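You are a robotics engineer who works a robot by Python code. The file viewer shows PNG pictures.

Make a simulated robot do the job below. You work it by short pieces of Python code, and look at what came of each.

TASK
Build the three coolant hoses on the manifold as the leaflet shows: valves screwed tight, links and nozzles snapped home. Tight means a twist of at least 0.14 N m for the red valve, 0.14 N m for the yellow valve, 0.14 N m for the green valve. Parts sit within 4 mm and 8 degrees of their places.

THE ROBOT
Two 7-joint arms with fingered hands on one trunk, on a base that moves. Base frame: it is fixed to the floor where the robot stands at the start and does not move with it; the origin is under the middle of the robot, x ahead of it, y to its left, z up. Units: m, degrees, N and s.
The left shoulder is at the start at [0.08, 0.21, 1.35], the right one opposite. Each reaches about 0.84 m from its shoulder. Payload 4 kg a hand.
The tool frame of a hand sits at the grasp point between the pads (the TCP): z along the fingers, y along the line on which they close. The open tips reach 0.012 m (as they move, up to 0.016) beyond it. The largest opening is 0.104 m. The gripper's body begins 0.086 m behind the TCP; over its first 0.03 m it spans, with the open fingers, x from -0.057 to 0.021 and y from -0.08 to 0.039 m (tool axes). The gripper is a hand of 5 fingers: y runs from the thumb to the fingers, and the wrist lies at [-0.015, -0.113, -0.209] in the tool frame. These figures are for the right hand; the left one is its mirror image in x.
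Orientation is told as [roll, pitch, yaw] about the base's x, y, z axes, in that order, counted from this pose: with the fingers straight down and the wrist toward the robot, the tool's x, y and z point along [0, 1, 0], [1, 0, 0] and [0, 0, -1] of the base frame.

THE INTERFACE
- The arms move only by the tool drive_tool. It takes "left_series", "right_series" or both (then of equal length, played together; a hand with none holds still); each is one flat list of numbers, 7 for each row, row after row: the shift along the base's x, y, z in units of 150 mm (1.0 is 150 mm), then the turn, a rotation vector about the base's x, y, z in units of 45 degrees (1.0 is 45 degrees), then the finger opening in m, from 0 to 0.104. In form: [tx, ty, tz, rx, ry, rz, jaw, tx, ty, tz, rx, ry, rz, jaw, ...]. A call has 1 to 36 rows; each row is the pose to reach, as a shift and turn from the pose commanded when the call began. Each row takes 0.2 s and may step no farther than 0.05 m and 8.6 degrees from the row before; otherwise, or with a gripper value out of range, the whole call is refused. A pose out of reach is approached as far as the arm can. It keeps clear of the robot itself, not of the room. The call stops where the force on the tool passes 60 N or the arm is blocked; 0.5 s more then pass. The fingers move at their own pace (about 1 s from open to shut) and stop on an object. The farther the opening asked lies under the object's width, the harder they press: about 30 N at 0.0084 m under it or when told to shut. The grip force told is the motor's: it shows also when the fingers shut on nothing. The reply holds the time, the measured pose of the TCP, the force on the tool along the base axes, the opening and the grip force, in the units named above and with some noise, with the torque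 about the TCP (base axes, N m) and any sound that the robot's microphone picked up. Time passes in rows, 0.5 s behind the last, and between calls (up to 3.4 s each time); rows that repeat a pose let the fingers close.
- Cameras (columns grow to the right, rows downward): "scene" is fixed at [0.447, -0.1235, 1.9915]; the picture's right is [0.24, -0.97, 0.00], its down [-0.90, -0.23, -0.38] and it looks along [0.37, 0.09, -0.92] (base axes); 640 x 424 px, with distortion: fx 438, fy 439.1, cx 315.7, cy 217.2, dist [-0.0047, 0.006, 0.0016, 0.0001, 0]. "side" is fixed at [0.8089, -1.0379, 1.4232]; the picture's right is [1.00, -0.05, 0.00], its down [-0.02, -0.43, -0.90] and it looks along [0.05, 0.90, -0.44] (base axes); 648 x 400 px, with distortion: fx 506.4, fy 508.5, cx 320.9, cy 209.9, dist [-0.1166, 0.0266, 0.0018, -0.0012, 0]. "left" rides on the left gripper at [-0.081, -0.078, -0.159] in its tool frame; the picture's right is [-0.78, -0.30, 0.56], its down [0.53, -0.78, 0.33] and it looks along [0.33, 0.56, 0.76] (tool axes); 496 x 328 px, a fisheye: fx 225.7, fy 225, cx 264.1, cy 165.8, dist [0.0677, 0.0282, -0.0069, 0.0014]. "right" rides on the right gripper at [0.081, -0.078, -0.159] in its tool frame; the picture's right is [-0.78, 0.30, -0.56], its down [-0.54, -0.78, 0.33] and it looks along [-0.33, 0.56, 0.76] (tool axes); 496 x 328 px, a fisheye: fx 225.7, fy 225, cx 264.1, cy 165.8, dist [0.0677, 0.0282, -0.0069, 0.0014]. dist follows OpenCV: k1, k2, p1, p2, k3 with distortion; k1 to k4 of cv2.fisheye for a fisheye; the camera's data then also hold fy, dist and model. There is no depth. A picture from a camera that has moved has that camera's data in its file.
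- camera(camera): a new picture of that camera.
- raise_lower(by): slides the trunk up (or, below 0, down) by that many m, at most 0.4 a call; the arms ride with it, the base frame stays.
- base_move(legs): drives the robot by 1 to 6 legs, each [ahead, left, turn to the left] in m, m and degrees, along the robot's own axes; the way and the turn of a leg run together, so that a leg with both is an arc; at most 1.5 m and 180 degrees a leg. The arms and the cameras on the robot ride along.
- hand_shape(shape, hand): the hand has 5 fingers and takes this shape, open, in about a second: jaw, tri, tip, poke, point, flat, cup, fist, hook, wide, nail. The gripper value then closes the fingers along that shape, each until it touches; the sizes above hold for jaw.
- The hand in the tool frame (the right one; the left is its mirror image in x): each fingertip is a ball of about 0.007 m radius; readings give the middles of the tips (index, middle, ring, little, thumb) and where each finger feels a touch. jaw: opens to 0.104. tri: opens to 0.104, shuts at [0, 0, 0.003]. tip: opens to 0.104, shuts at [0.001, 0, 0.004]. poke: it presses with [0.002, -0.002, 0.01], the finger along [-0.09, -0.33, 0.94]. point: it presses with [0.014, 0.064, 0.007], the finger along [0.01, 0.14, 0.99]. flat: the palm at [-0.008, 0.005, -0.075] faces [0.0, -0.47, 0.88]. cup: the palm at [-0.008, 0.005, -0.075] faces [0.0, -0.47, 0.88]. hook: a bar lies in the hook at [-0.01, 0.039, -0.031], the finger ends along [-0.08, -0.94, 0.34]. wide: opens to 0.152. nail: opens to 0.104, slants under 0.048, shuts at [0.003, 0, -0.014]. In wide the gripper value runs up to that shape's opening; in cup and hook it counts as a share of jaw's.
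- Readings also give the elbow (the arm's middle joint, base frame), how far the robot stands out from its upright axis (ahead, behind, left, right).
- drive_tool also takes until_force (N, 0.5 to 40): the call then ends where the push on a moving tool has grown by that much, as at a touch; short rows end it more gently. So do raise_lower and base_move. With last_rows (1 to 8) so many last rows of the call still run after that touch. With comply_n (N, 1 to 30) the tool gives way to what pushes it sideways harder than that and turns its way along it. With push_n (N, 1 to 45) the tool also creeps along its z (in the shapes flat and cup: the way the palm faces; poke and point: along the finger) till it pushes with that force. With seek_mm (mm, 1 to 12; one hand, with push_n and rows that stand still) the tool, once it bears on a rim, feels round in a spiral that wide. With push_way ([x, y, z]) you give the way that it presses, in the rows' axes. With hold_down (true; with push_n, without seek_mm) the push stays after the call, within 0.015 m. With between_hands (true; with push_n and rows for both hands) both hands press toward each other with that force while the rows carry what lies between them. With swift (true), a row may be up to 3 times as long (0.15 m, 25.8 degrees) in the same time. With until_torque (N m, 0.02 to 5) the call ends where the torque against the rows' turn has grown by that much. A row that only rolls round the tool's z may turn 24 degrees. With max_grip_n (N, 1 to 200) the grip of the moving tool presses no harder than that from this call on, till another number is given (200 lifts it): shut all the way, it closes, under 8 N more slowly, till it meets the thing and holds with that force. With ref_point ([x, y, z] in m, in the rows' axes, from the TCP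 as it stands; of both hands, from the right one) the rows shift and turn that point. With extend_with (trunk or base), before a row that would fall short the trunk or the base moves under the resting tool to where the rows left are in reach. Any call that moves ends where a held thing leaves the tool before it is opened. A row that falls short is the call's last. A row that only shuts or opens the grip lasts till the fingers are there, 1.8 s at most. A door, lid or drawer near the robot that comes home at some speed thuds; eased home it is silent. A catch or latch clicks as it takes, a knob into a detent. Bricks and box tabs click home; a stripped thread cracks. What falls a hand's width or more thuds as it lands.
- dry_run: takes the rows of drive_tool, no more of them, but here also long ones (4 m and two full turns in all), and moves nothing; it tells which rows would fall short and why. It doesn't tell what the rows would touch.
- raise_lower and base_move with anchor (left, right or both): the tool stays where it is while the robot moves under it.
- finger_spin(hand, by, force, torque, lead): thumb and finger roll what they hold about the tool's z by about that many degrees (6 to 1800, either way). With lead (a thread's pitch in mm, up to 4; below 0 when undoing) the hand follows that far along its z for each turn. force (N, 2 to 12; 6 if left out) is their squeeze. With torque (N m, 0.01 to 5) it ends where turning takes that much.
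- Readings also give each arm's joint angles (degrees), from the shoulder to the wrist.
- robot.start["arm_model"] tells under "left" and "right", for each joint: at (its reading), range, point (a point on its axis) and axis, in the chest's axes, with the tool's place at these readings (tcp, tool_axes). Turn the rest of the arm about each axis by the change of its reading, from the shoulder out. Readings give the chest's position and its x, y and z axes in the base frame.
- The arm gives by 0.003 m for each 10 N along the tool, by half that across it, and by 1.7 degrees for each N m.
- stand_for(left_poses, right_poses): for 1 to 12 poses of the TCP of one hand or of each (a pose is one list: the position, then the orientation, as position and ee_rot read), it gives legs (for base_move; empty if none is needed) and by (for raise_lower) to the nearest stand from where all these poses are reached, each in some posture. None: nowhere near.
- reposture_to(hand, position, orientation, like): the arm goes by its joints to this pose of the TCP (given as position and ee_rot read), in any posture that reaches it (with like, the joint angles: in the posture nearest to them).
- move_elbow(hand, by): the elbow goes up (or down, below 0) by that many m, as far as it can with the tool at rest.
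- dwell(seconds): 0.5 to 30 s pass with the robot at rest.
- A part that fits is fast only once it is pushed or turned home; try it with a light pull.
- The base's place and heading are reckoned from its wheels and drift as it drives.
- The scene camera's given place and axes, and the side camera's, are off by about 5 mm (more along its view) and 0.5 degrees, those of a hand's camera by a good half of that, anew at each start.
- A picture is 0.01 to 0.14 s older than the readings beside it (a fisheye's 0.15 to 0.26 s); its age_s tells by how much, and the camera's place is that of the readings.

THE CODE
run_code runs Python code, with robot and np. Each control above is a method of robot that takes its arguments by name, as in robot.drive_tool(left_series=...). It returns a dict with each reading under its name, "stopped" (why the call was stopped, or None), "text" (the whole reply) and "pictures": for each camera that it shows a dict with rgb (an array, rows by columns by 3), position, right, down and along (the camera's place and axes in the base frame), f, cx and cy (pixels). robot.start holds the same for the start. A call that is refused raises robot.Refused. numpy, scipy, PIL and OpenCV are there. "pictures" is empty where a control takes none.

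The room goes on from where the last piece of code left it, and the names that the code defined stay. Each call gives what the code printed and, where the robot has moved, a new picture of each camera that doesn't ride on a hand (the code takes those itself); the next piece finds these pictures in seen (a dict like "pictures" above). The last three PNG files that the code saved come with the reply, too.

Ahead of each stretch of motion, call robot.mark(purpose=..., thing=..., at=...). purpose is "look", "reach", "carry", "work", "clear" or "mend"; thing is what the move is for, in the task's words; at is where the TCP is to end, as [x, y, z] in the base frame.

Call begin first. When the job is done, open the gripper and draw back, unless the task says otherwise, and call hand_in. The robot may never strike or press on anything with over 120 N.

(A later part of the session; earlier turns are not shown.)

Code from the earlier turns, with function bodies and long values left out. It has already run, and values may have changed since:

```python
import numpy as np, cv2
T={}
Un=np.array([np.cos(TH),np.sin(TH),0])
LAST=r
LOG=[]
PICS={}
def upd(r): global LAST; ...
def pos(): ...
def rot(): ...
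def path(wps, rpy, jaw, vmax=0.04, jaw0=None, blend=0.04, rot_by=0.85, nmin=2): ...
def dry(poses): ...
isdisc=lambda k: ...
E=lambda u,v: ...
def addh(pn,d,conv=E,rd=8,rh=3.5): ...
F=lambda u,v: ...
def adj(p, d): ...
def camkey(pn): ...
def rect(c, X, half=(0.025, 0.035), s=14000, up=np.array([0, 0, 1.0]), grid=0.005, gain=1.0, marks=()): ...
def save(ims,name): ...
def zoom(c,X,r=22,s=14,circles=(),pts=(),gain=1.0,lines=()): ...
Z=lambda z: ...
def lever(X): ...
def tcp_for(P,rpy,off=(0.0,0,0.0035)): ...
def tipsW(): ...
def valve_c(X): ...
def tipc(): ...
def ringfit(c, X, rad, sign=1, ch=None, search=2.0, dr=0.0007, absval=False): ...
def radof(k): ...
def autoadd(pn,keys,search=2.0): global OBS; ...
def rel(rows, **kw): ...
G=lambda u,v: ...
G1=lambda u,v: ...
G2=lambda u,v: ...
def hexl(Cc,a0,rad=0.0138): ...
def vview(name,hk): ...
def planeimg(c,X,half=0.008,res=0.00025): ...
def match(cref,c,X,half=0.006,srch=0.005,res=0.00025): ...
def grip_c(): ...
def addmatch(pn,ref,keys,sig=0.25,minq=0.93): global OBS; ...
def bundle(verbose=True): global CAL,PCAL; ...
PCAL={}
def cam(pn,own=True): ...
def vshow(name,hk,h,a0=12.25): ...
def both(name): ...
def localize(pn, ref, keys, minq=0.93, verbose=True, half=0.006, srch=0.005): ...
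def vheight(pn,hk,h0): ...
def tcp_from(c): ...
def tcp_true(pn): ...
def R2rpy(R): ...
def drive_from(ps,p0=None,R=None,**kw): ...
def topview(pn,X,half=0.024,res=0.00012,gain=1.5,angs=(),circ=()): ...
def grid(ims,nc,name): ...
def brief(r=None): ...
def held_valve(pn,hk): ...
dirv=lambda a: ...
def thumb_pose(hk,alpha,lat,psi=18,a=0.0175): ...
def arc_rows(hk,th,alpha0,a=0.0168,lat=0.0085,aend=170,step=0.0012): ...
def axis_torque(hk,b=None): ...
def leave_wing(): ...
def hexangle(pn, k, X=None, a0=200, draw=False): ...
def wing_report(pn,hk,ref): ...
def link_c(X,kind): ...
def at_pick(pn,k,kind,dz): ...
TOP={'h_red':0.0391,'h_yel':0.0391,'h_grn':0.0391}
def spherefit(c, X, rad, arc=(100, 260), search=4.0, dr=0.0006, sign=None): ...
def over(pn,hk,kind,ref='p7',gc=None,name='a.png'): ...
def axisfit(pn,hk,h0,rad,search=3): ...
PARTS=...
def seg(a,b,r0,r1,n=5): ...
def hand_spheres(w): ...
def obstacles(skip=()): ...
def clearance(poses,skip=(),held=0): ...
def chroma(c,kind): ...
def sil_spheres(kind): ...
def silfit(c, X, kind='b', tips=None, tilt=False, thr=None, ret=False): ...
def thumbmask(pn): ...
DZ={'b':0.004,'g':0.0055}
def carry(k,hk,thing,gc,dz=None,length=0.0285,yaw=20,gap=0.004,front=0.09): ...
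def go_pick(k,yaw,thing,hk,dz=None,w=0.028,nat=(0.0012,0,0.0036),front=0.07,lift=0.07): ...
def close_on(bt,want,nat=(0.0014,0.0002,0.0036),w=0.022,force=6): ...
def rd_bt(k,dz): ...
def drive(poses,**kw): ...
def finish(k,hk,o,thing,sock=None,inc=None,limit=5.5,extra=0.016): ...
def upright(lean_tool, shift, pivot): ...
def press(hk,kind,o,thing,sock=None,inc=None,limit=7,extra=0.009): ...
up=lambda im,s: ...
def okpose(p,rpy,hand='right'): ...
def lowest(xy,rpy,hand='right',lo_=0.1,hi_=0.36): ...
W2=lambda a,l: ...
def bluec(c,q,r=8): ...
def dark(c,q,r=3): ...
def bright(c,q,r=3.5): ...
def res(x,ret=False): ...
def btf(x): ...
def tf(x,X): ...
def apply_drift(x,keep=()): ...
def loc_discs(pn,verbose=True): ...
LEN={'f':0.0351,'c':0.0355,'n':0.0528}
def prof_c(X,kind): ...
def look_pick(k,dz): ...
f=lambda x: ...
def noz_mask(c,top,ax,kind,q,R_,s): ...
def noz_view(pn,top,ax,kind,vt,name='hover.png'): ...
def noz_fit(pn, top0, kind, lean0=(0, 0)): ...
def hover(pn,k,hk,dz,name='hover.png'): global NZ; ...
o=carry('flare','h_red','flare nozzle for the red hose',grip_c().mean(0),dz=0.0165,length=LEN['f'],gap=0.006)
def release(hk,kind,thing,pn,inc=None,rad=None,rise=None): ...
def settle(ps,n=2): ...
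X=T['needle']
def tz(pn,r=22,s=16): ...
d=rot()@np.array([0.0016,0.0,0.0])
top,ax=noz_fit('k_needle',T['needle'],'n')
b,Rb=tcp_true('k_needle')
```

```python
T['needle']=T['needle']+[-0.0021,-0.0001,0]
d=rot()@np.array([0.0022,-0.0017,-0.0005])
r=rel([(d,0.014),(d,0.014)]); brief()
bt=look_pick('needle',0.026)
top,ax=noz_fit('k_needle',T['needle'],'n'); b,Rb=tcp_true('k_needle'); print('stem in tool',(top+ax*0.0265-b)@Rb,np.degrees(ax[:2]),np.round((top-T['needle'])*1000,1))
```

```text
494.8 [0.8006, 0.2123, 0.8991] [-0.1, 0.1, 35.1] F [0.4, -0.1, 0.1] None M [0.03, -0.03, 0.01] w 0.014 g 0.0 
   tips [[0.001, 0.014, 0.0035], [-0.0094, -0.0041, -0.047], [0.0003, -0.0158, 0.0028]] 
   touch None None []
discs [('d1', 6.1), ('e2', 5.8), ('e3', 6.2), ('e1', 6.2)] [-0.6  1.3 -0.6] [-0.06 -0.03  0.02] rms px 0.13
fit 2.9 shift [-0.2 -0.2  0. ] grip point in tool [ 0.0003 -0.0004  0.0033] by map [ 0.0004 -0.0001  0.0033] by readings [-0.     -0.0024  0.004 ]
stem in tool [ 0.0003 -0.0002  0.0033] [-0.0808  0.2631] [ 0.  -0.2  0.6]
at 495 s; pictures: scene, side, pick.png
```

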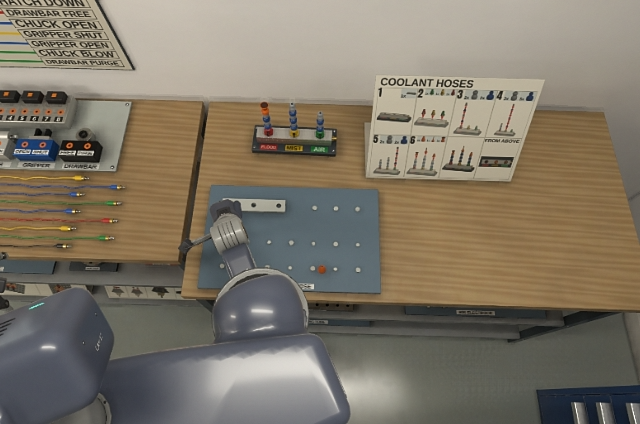

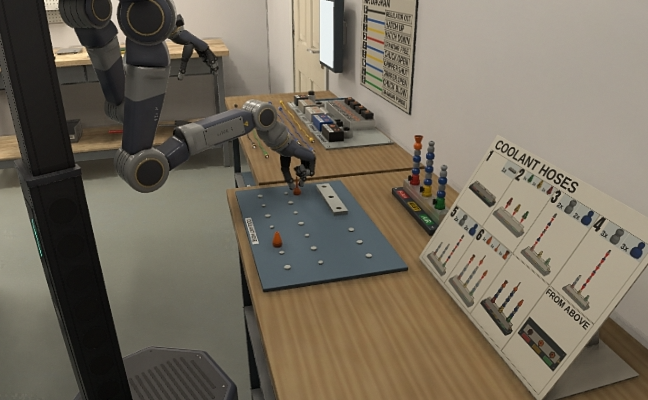

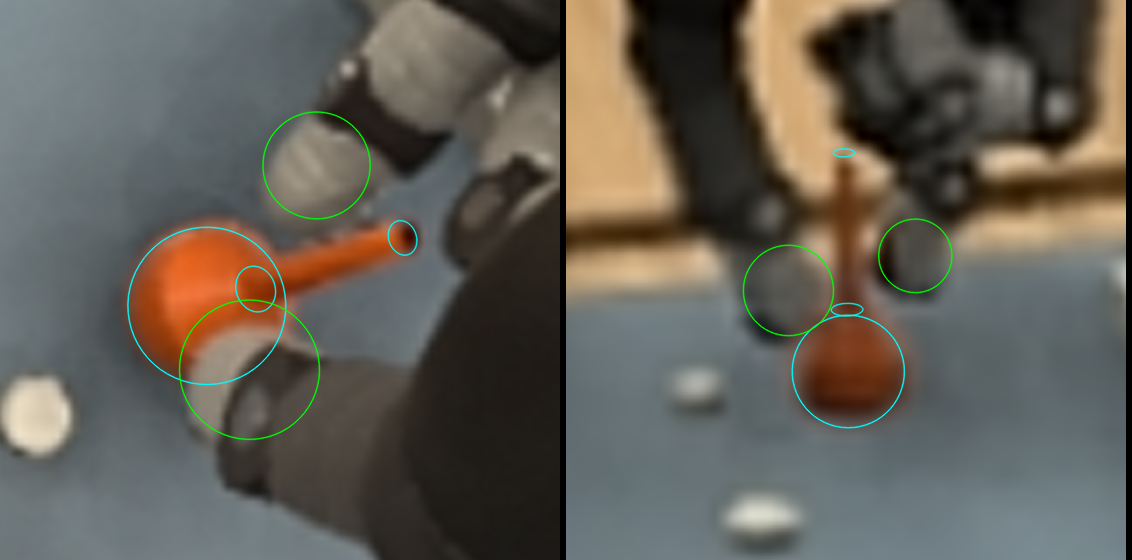

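```python
r=rel([((0,0,0),0.0)],max_grip_n=6); brief()
both('c_needle'); loc_discs('c_needle'); X=T['needle']
top,ax=noz_fit('c_needle',X,'n'); b,Rb=tcp_true('c_needle'); st=(top+ax*0.0265-b)@Rb; print('stem in tool',st,np.degrees(ax[:2]),np.round((top-X)*1000,1))
noz_view('c_needle',top,ax,'n',None,'pick.png')
gc=grip_c(); assert len(gc)==2 and abs(st[0]-0.0007)<0.0013 and abs(gc.mean(0)[0]-0.0005)<0.0013
GRIP=6
def carry(k,hk,thing,gc,dz=None,length=0.0285,yaw=20,gap=0.004,front=0.09):
    kind=PARTS[k]; dz=DZ[kind] if dz is None else dz
    gc=np.array([gc[0]+0.0004,0.5*gc[1],0.004])
    pt=T[hk]+Z(TOP[hk]+gap+length-dz); g=tcp_for(pt,[0,0,yaw],gc); p0=pos()
    wps=[p0+Z(0.075),g-Un*front+Z(0.012),g+Z(0.014),g]
    ps=path(wps,[0,0,yaw],0.0,vmax=0.038,blend=0.035,rot_by=0.8)
    cl=clearance(ps[1:-2],skip=(k,),held=length-dz+0.004); cl2=clearance(ps[-2:],skip=(k,hk)); print('rows',len(ps),'clearance',cl,cl2)
    assert cl[0]>0.002 and cl2[0]>0.003
    t=dry(ps); assert t.startswith('every'),t
    robot.mark(purpose="carry",thing=thing,at=[float(x) for x in g])
    r=drive(settle(ps)); print('landed',np.round((pos()-g)*1000,1),LAST['right_ee_rot'],LAST['right_force'],r['stopped'],r.get('heard'),'grip',LAST['right_grasp_force'],grip_c().tolist())
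    return hover('o_'+k,k,hk,dz)
o=carry('needle','h_yel','needle nozzle for the yellow hose',gc.mean(0),dz=0.0272,length=LEN['n'],gap=0.006); print(o,LAST['right_joint angles'])
```

```text
496.1 [0.8007, 0.2123, 0.8992] [-0.1, 0.1, 35.1] F [0.0, -0.3, 0.5] [0.12, -0.15, 0.65] M [0.0, 0.02, -0.01] w 0.0002 g 5.8 
   tips [[0.0021, 0.0024, 0.0038], [-0.009, -0.0043, -0.0522], [0.0004, -0.0102, 0.0035]] 
   touch [[0.0004, -0.0009, 0.0033], None, None, None, [-0.0005, -0.0068, 0.0032]] None []
discs [('d1', 6.0), ('e2', 5.8), ('e3', 6.1), ('e1', 6.0)] [-0.8  0.9 -0.9] [-0.01 -0.07 -0.03] rms px 0.11
stem in tool [-0.0013 -0.0033  0.0031] [-4.1247 -0.2585] [ 0.2 -2.6  0.9]
Traceback (most recent call last):
  File "code141", line 6, in <module>
    gc=grip_c(); assert len(gc)==2 and abs(st[0]-0.0007)<0.0013 and abs(gc.mean(0)[0]-0.0005)<0.0013
                        ^^^^^^^^^^^^^^^^^^^^^^^^^^^^^^^^^^^^^^^^^^^^^^^^^^^^^^^^^^^^^^^^^^^^^^^^^^^^
AssertionError
at 496 s; pictures: scene, side, pick.png
```

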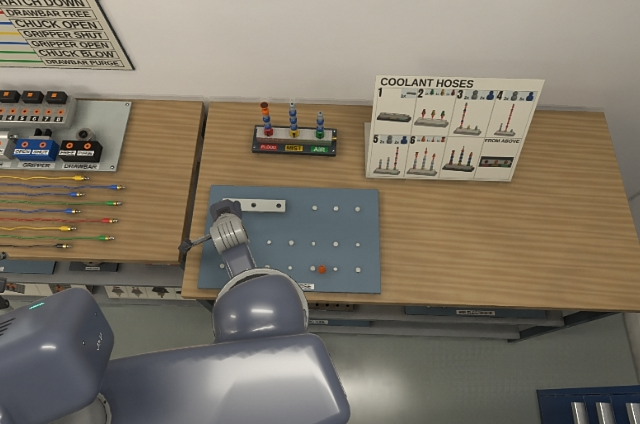

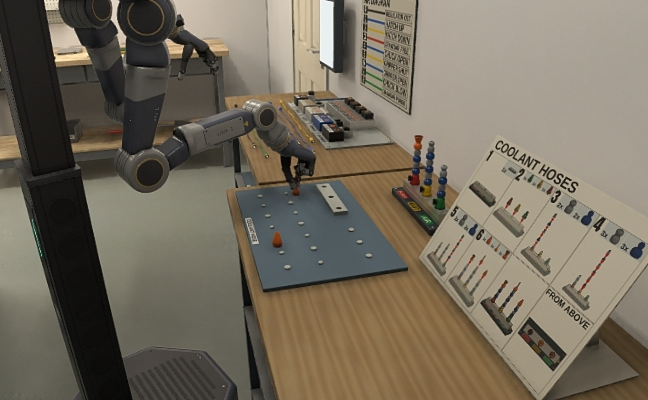

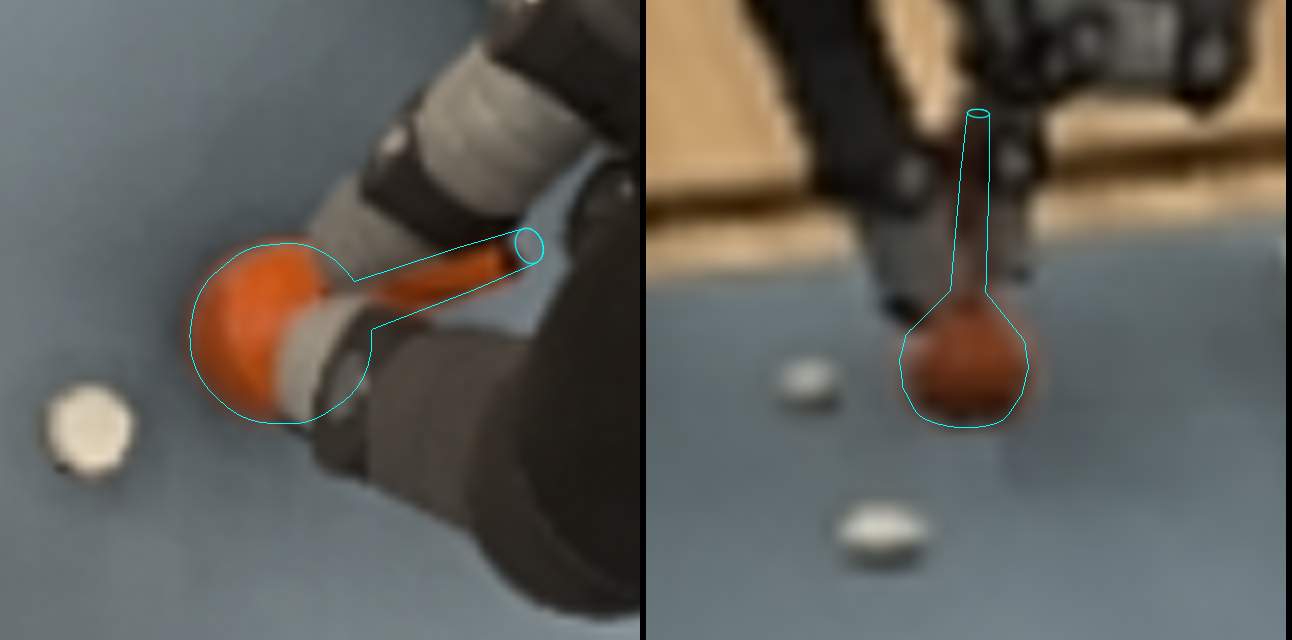

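```python
PICS['c_needle0']=PICS['c_needle']; PCAL['c_needle0']=PCAL['c_needle']
r=upd(robot.dwell(seconds=1.0)); brief()
both('c_needle'); loc_discs('c_needle')
save([tz('c_needle0',r=26,s=13),tz('c_needle',r=26,s=13)],'a.png')
top,ax=noz_fit('c_needle',X,'n'); b,Rb=tcp_true('c_needle'); st=(top+ax*0.0265-b)@Rb; print('stem in tool',st,np.degrees(ax[:2]),np.round((top-X)*1000,1))
noz_view('c_needle',top,ax,'n',None,'pick.png')
```

```text
497.1 [0.8007, 0.2123, 0.8993] [-0.1, 0.1, 35.1] F [0.2, -0.6, 0.2] [0.11, -0.2, 0.17] M [-0.02, -0.01, -0.01] w 0.0002 g 6.2 
   tips [[0.0021, 0.0024, 0.0038], [-0.0088, -0.0028, -0.0594], [0.0004, -0.0102, 0.0035]] 
   touch [[0.001, -0.0006, 0.0044], None, None, None, [0.0003, -0.0061, 0.0033]] None []
discs [('d1', 6.1), ('e2', 5.9), ('e3', 6.1), ('e1', 6.2)] [-0.7  1.1 -0.9] [-0.01 -0.07 -0.02] rms px 0.09
stem in tool [-0.0007 -0.0035  0.0029] [-3.7471 -0.5386] [-0.4 -2.1  1.3]
at 497 s; pictures: scene, side, a.png, pick.png
```

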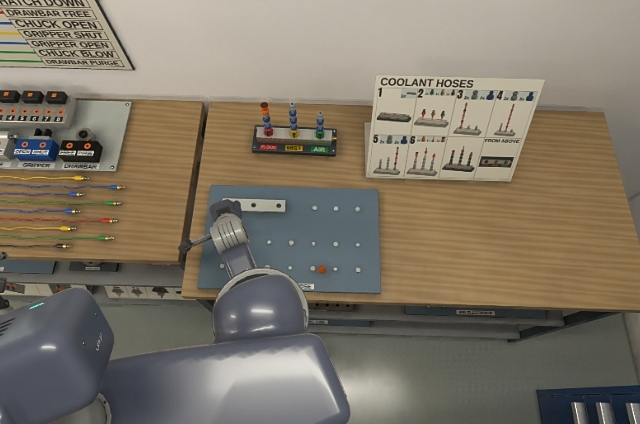

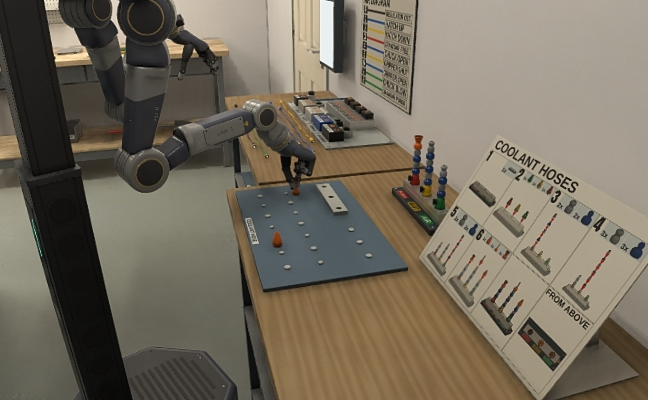

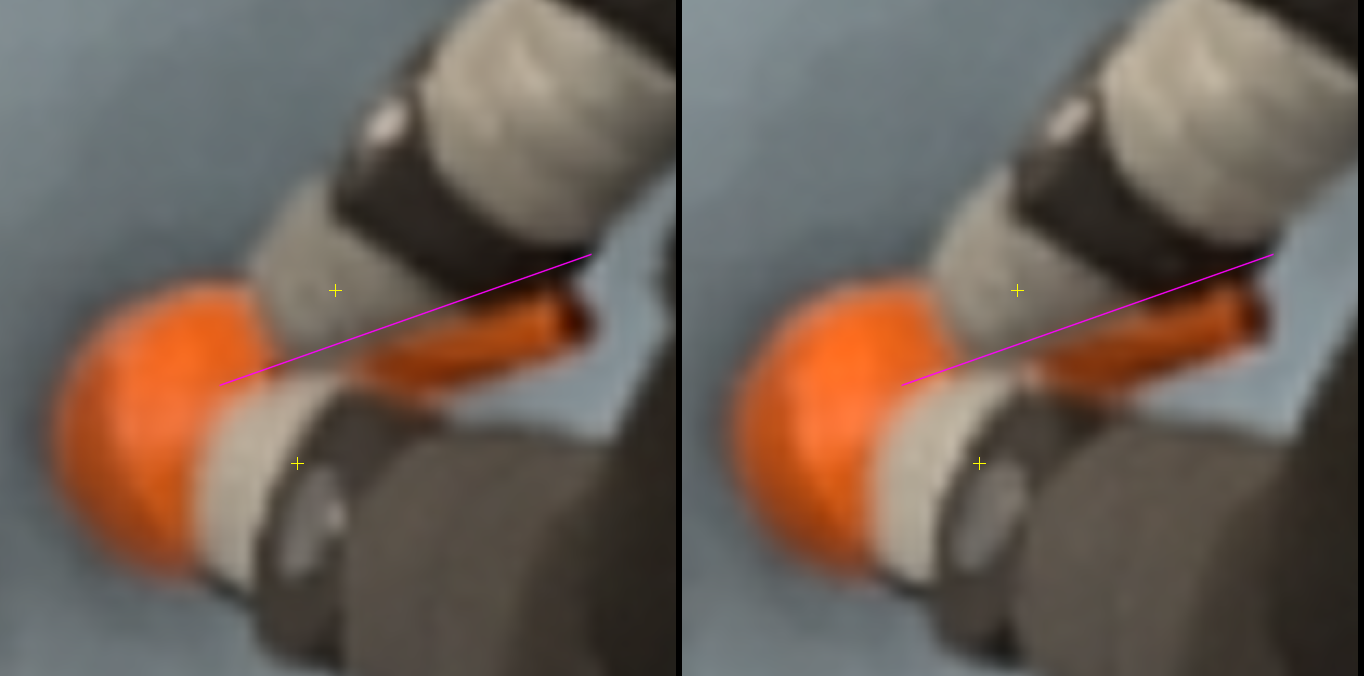

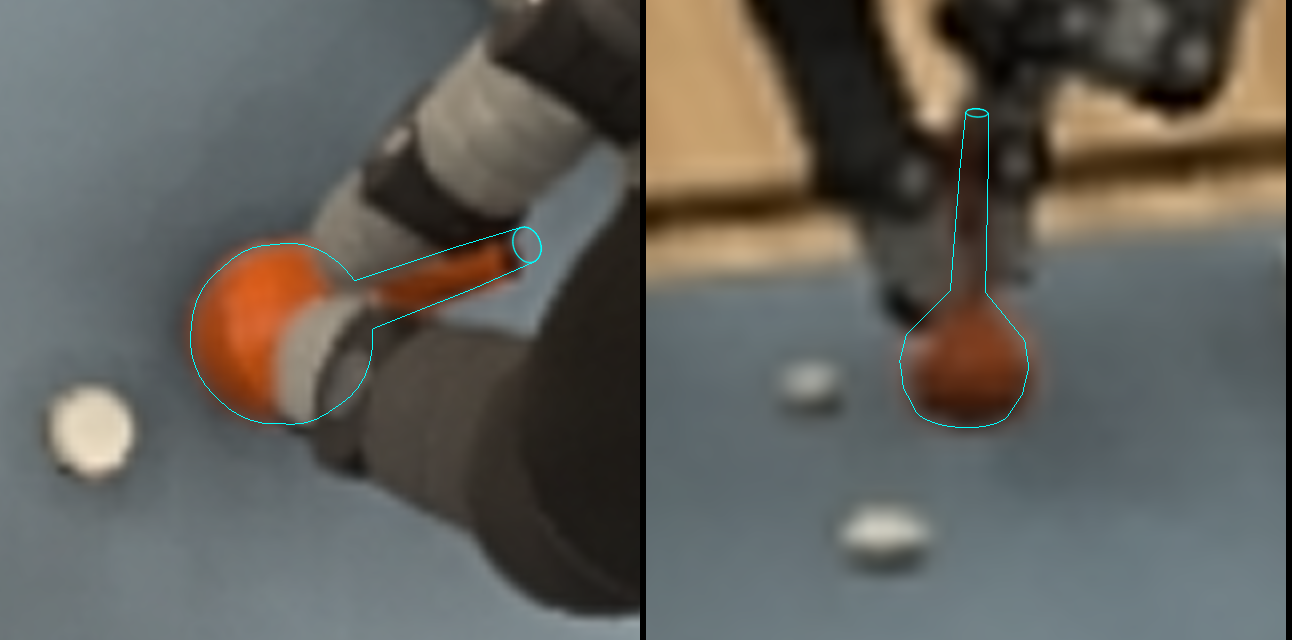

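```python
GRIP=6
def carry(k,hk,thing,gc,dz=None,length=0.0285,yaw=20,gap=0.004,front=0.09):
    kind=PARTS[k]; dz=DZ[kind] if dz is None else dz
    gc=np.array([gc[0]+0.0004,gc[1],0.004])
    pt=T[hk]+Z(TOP[hk]+gap+length-dz); g=tcp_for(pt,[0,0,yaw],gc); p0=pos()
    wps=[p0+Z(0.075),g-Un*front+Z(0.012),g+Z(0.014),g]
    ps=path(wps,[0,0,yaw],0.0,vmax=0.038,blend=0.035,rot_by=0.8)
    cl=clearance(ps[1:-2],skip=(k,),held=length-dz+0.004); cl2=clearance(ps[-2:],skip=(k,hk)); print('rows',len(ps),'clearance',cl,cl2)
    assert cl[0]>0.002 and cl2[0]>0.003
    t=dry(ps); assert t.startswith('every'),t
    robot.mark(purpose="carry",thing=thing,at=[float(x) for x in g])
    r=drive(settle(ps)); print('landed',np.round((pos()-g)*1000,1),LAST['right_ee_rot'],LAST['right_force'],r['stopped'],r.get('heard'),'grip',LAST['right_grasp_force'],grip_c().tolist())
    return hover('o_'+k,k,hk,dz)
o=carry('needle','h_yel','needle nozzle for the yellow hose',np.array([0.0003,-0.0034,0.0036]),dz=0.0272,length=LEN['n'],gap=0.006); print(o,LAST['right_joint angles'])
```

```text
rows 17 clearance (0.0148, 'h_yel', 13) (0.068, 'h_red', 1)
landed [ 1.1 -0.   0.6] [-0.1, -0.4, 19.8] [-0.4, 0.3, 1.0] None None grip 5.5 [[0.0007, -0.001, 0.0033], [-0.0009, -0.0051, 0.0035]]
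loc o_needle 7 [ 0.4  1.6 -0.8] [-0.12 -0.   -0.07] rms px 0.21
top - ball top: touch [-0.  -0.4 58.9] fit [-1.3 -1.  60.2] mouth [-2.1 -1.8  7.5] lean deg [-0.8 -0.9] true-read [-1.8 -0.5 -0.5]
[-0.0013 -0.001   0.0602] [33.9, 55.2, -14.6, 58.3, 15.1, -74.7, -3.3]
at 502 s; pictures: scene, side, hover.png
```

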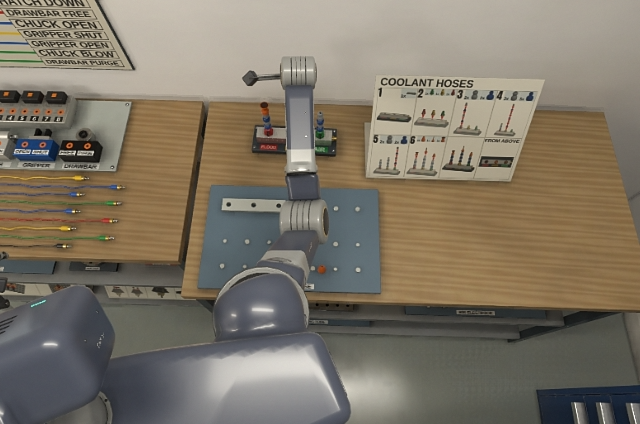

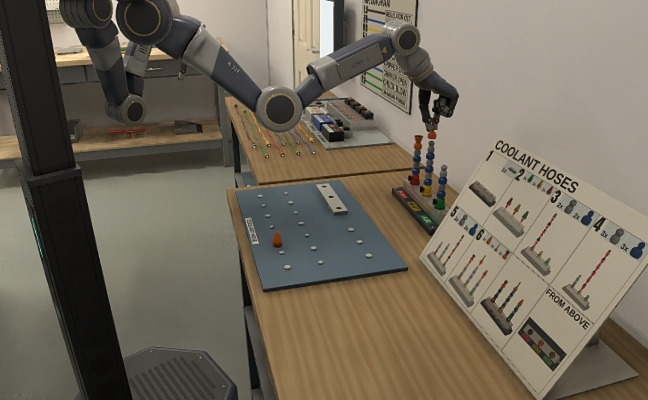

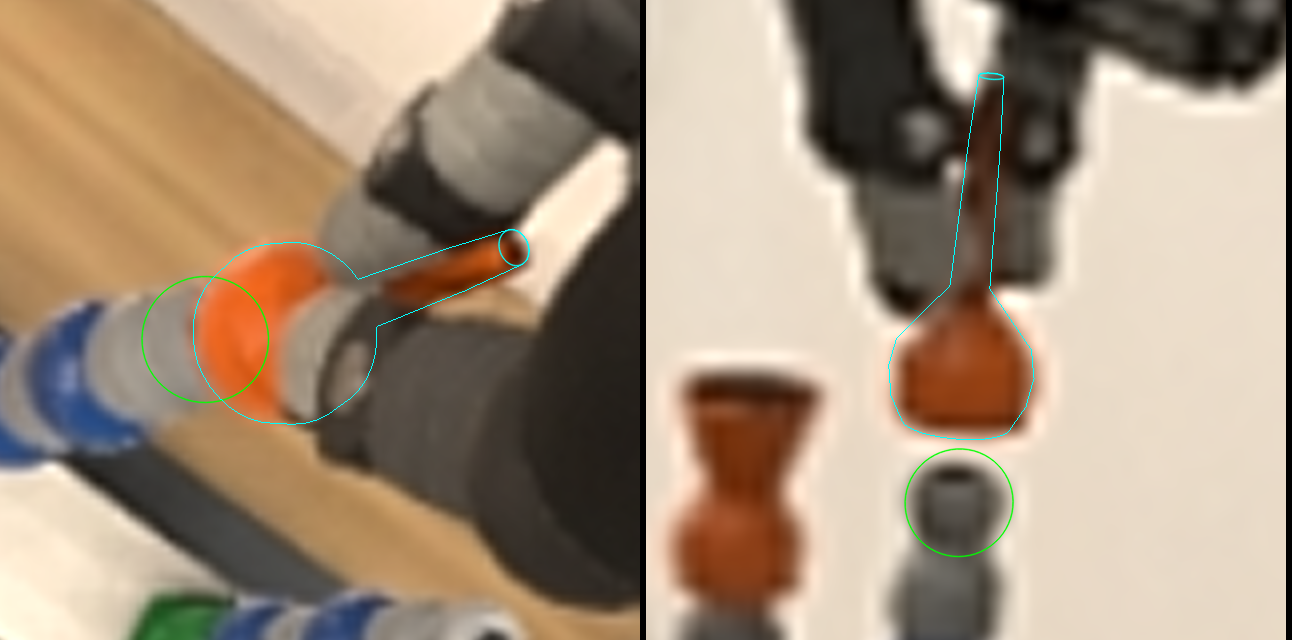

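```python
ok=finish('needle','h_yel',np.array([-0.0010,-0.0011,0.0600]),'needle nozzle on the yellow hose',sock=np.array([-0.0014,-0.0015])); print(ok,TOP,PARTS)
```

```text
moved [  0.8   1.9 -18.8] expected -19.3 F [0.3, -0.3, 2.3] heard snap | stopped in row 9 ( of 12 grip 5.9 [[-0.0003, -0.001, 0.0039], [-0.0006, -0.0047, 0.0028]]
released [1.1281 0.1146 1.1074] [0.5, 0.2, 0.2] None None
loc r_needle 7 [ 0.1  0.4 -0.2] [-0.07  0.02  0.02] rms px 0.12
top - expected [ 0.2 -0.3  2.3] lean [ 0.1 -0. ]
True {'h_red': 0.13, 'h_yel': 0.1815, 'h_grn': 0.10690000000000001} {'cone': 'c'}
at 507 s; pictures: scene, side, done.png
```

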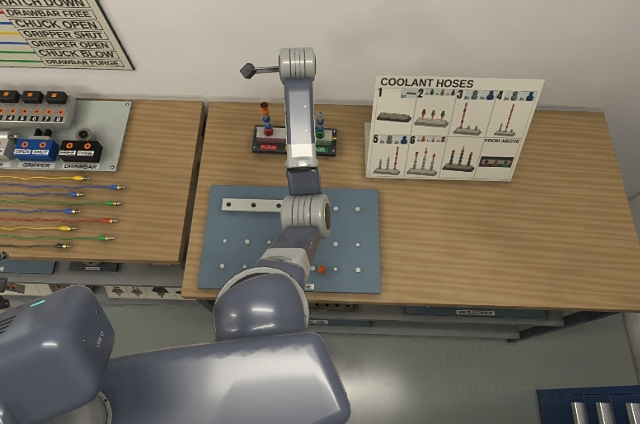

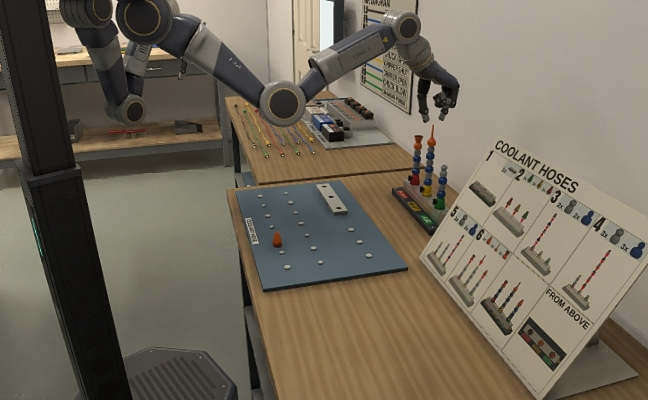

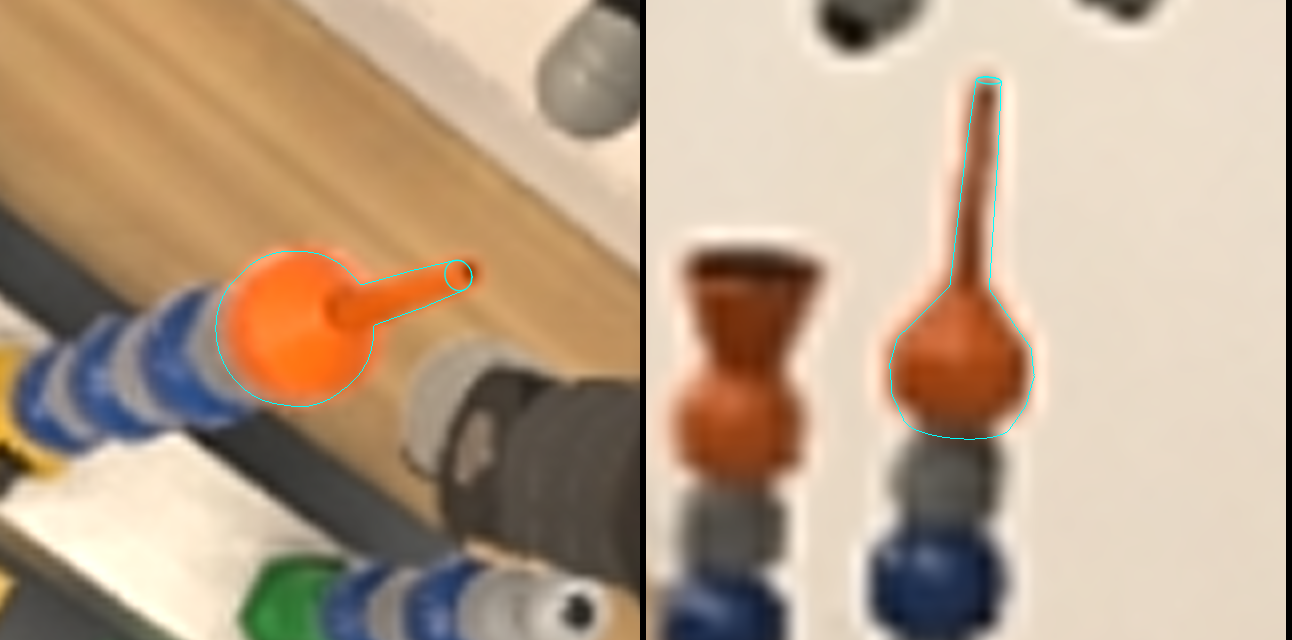

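```python
bt=go_pick('cone',35,'cone nozzle for the green hose','h_yel',w=0.033,nat=(0.001,-0.001,0.0035),lift=0.075); print(LAST['right_joint angles'])
```

```text
rows 16 clearance (0.014, 'h_yel', 0)
landed [ 0.8 -0.8 -0.6] [-0.1, -0.2, 35.2] [0.3, 0.1, 0.5] None None [0.4354, 0.039, 1.0678]
discs [('d2', 6.6), ('d3', 6.6), ('d4', 6.7), ('d7', 6.1), ('e2', 5.7), ('e3', 5.6), ('e5', 5.4), ('f5', 4.7), ('e4', 5.9), ('d5', 4.7)] [-1.5  1.2 -2. ] [-0.04 -0.   -0.04] rms px 0.18
fit 4.1 shift [-0.5 -0.3  0. ] grip point in tool [0.0021 0.0005 0.003 ] by map [0.002 0.001 0.003] by readings [ 0.0021 -0.0012  0.0029]
[70.4, -18.5, 3.6, 109.1, 37.0, -79.8, -75.2]
at 511 s; pictures: scene, side, pick.png
```

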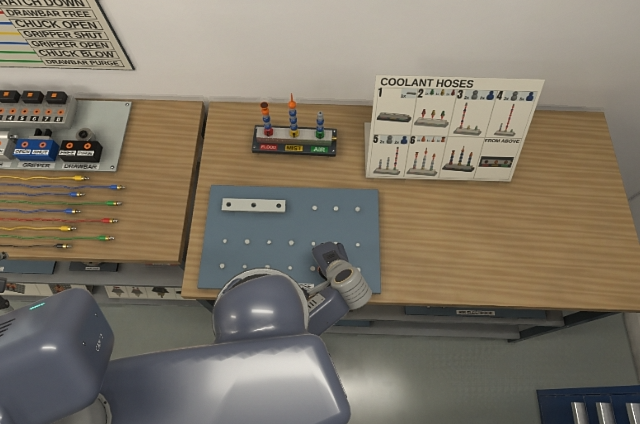

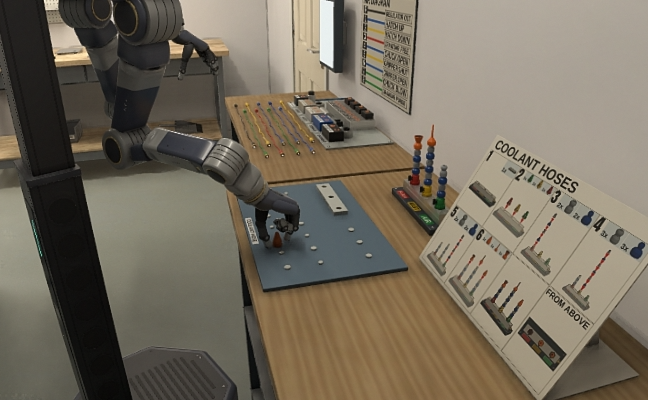

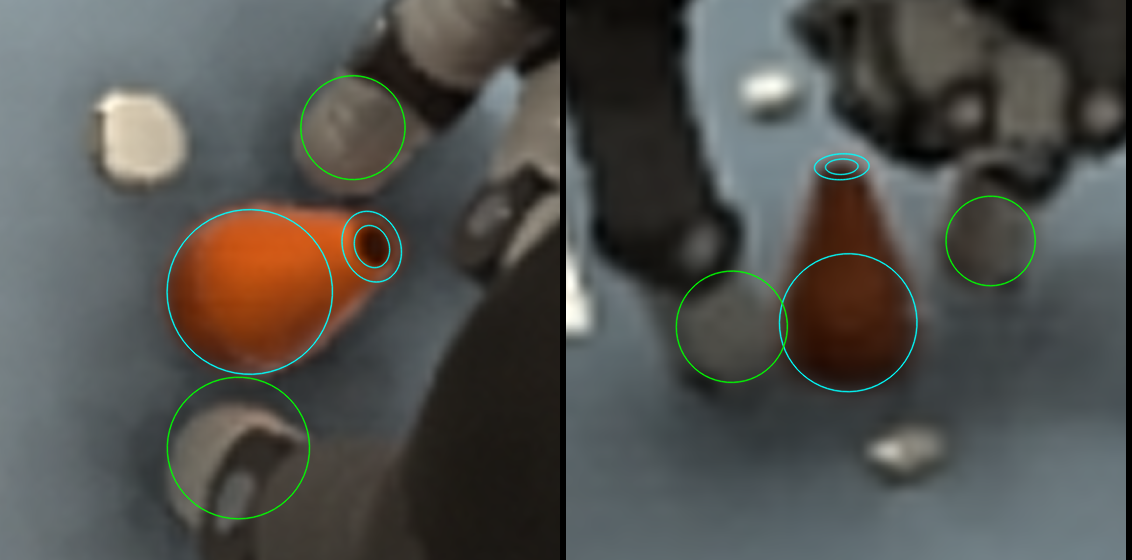

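```python
d=rot()@np.array([0.0009,0.0014,0.0])
r=rel([(d,0.028),(d,0.0)],max_grip_n=6); brief()
both('c_cone'); loc_discs('c_cone'); X=T['cone']
top,ax=noz_fit('c_cone',X,'c'); b,Rb=tcp_true('c_cone'); st=(top+ax*0.02-b)@Rb; print('axis in tool',st,np.degrees(ax[:2]),np.round((top-X)*1000,1))
noz_view('c_cone',top,ax,'c',None,'pick.png')
```

```text
512.7 [0.7604, -0.0637, 0.8855] [-0.1, -0.2, 35.2] F [-0.2, 0.1, -0.7] None M [-0.01, -0.03, 0.01] w 0.0147 g 6.7 
   tips [[0.0013, 0.0139, 0.0046], [-0.0078, -0.0029, -0.0518], [-0.0004, -0.0162, 0.002]] 
   touch [[0.0021, 0.0096, 0.0052], None, None, None, [0.0011, -0.0105, 0.0037]] None []
discs [('d2', 6.5), ('d3', 6.6), ('d4', 6.4), ('d7', 6.0), ('e2', 5.6), ('e3', 5.5), ('e5', 5.5), ('f5', 4.7), ('e4', 5.7), ('d5', 4.9)] [ 0.3  2.2 -0.4] [ 0.01  0.01 -0.09] rms px 0.17
axis in tool [ 0.0025 -0.0012  0.0028] [ 1.3295 -0.5973] [-1.   0.5 -0.6]
at 513 s; pictures: scene, side, pick.png
```

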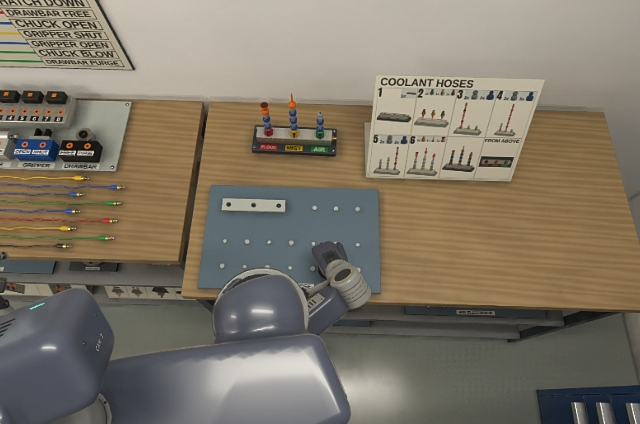

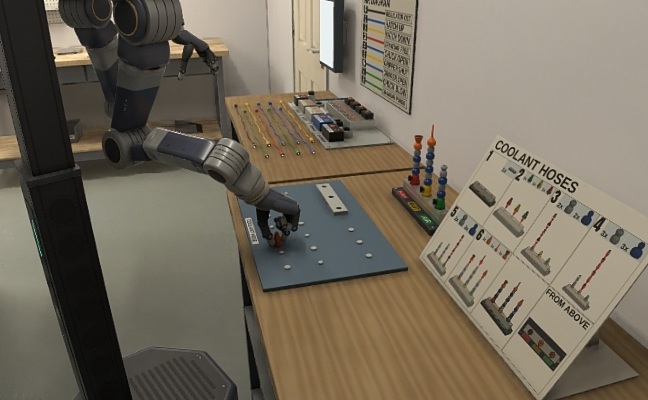

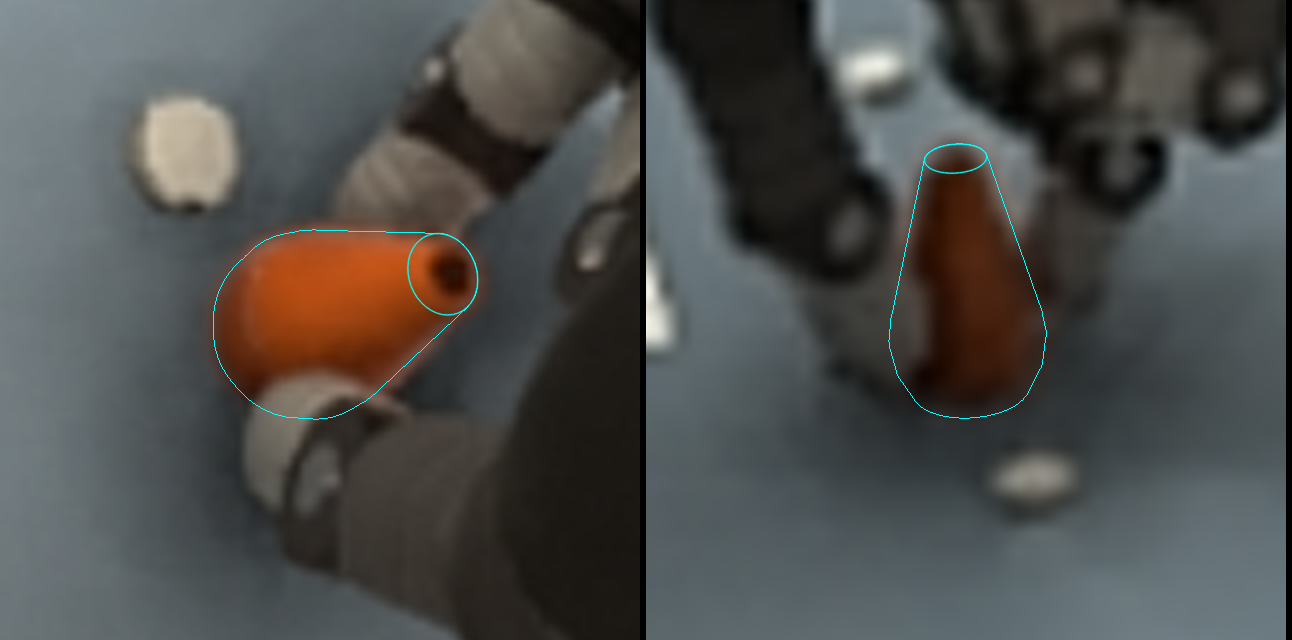

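```python
g=tcp_for(T['h_grn']+Z(TOP['h_grn']+0.006+LEN['c']-0.021),[0,0,20],(0.002,-0.0005,0.004))
robot.mark(purpose="carry",thing="cone nozzle for the green hose",at=[float(x) for x in g])
r=rel([(Z(0.0015),0.0),(Z(0.004),0.0)]); brief()
both('l_cone'); loc_discs('l_cone')
top,ax=noz_fit('l_cone',X+Z(0.003),'c'); b,Rb=tcp_true('l_cone'); st=(top+ax*0.02-b)@Rb; print('axis in tool',st,np.degrees(ax[:2]),np.round((top-X)*1000,1))
save([tz('c_cone',r=28,s=12),tz('l_cone',r=28,s=12)],'a.png')
```

```text
513.6 [0.7617, -0.0636, 0.8894] [-0.2, -0.2, 35.2] F [0.8, -0.2, -0.4] None M [0.02, 0.02, -0.02] w 0.0147 g 6.2 
   tips [[0.0013, 0.0139, 0.0046], [-0.0072, -0.0021, -0.0587], [-0.0004, -0.0162, 0.002]] 
   touch [[0.0018, 0.0096, 0.0053], None, None, None, [0.001, -0.0099, 0.0041]] None []
discs [('d2', 6.6), ('d3', 7.0), ('d4', 6.4), ('d7', 6.1), ('e2', 5.9), ('e3', 6.0), ('e5', 5.6), ('f5', 4.9), ('e4', 6.0), ('d5', 4.7)] [-0.   2.1 -1.4] [-0.06 -0.02 -0.16] rms px 0.16
axis in tool [ 0.0021 -0.0008  0.0036] [ 1.5342 -0.7035] [-1.   0.3  2.2]
at 514 s; pictures: scene, side, a.png
```

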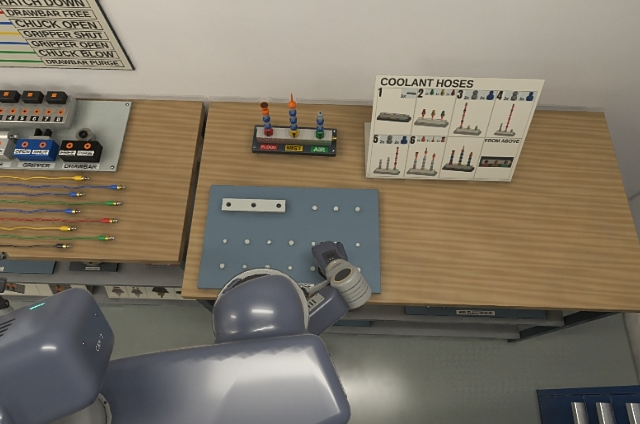

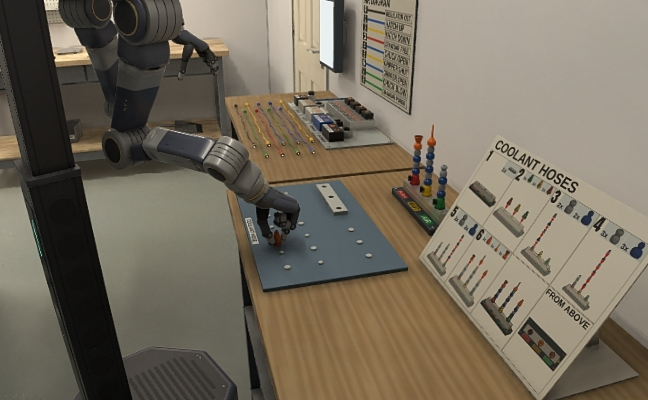

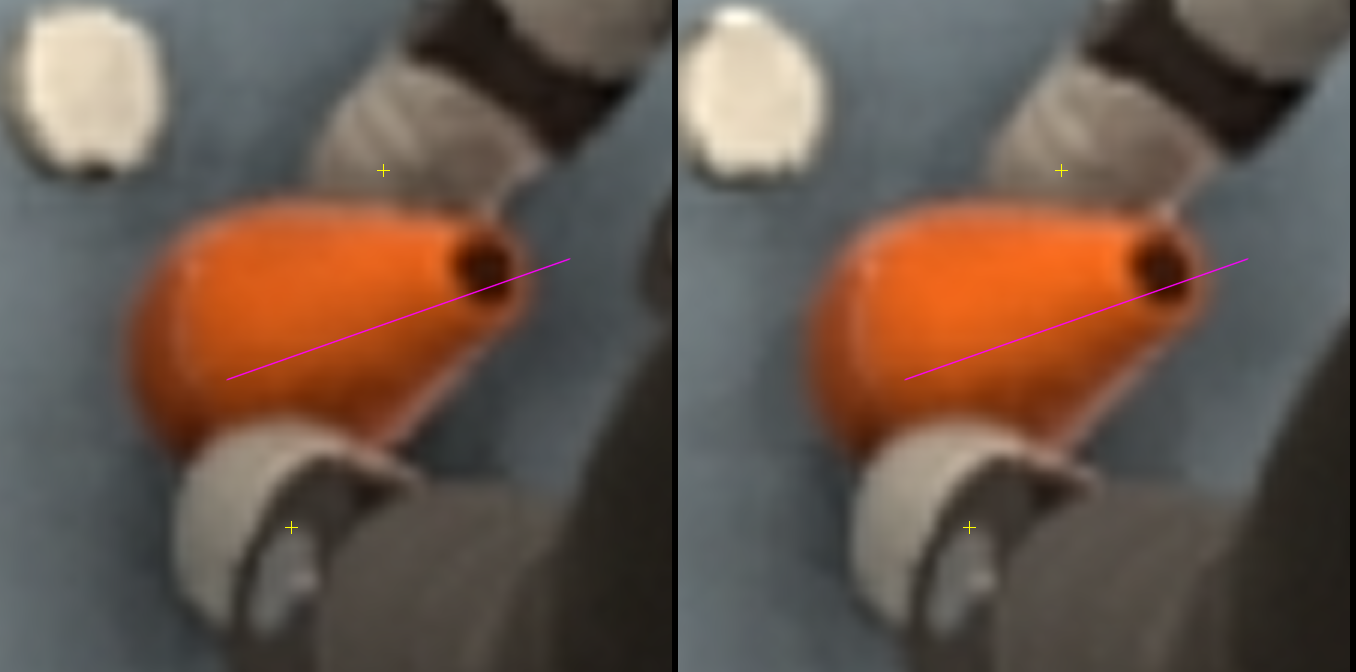

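```python
GRIP=6
o=carry('cone','h_grn','cone nozzle for the green hose',np.array([0.0016,-0.0006,0.004]),dz=0.0207,length=LEN['c'],gap=0.006); print(o,LAST['right_joint angles'])
```

```text
rows 17 clearance (0.015, 'h_grn', 13) (0.0554, 'h_yel', 1)
landed [-0.9 -1.7  1.8] [0.4, 0.0, 19.7] [-0.4, -0.1, -0.8] None None grip 6.3 [[0.0022, 0.0091, 0.0055], [0.0013, -0.0104, 0.0045]]
loc o_cone 6 [ 0.4  1.6 -0.4] [-0.08  0.02 -0.05] rms px 0.14
top - ball top: touch [-1.5 -1.6 42.4] fit [-4.4 -1.  45.2] mouth [-3.9 -0.9  9.7] lean deg [0.9 0.1] true-read [-0.7 -0.4 -0.9]
[-0.0044 -0.001   0.0452] [41.6, 52.4, -12.9, 53.8, 19.6, -69.2, -13.9]
at 518 s; pictures: scene, side, hover.png
```

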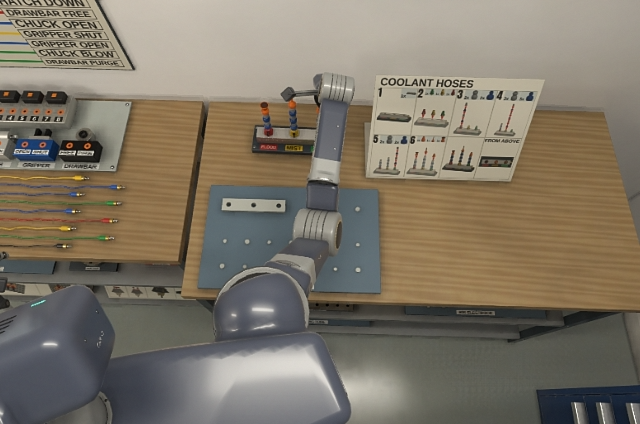

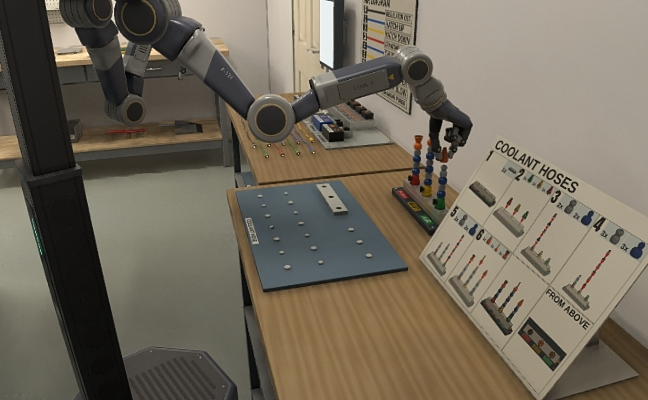

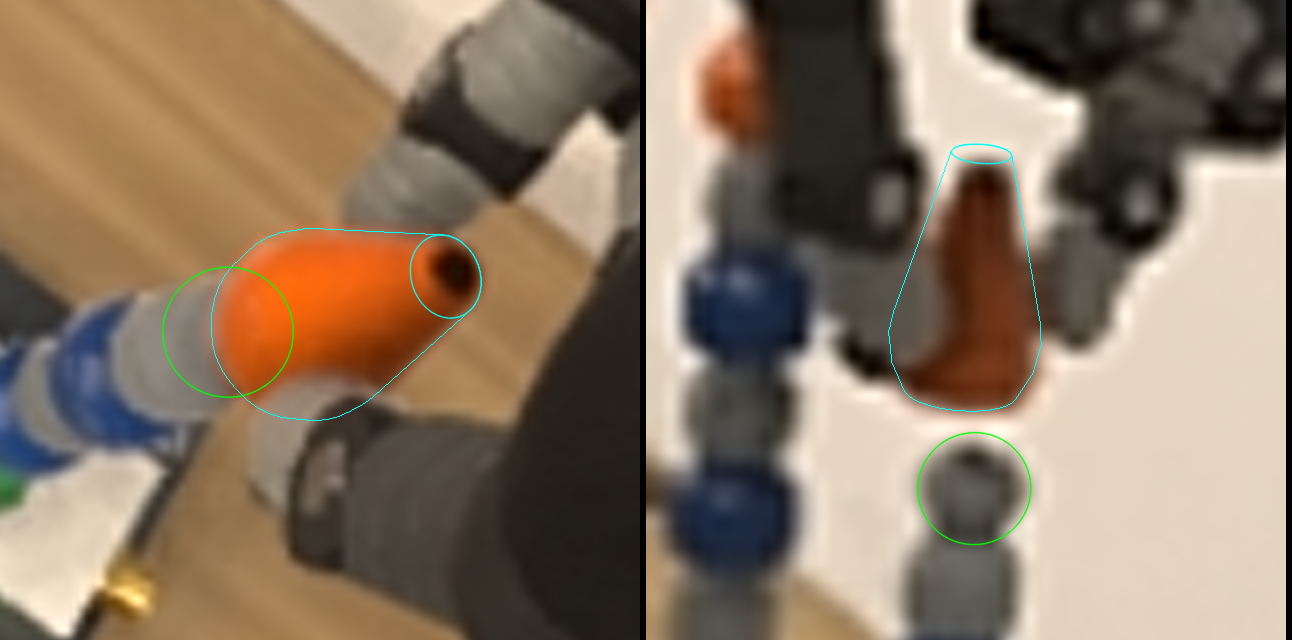

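```python
ok=finish('cone','h_grn',np.array([-0.0030,-0.0008,0.0437]),'cone nozzle on the green hose',sock=np.array([-0.0031,-0.0008])); print(ok,TOP,PARTS)
```

```text
moved [  3.9   3.  -20.7] expected -20.3 F [-0.1, -0.2, 2.8] heard snap | stopped in row 10  of 12 grip 5.7 [[0.0014, 0.0094, 0.0046], [0.0015, -0.0097, 0.0038]]
released [1.1444 0.0388 1.0547] [0.3, 0.1, -0.4] None None
loc r_cone 6 [-0.3  2.3  0. ] [-0.09 -0.01 -0.06] rms px 0.1
top - expected [ 0.3 -1.4  2.1] lean [-0.3  0.9]
True {'h_red': 0.13, 'h_yel': 0.1815, 'h_grn': 0.1303} {}
at 523 s; pictures: scene, side, done.png
```

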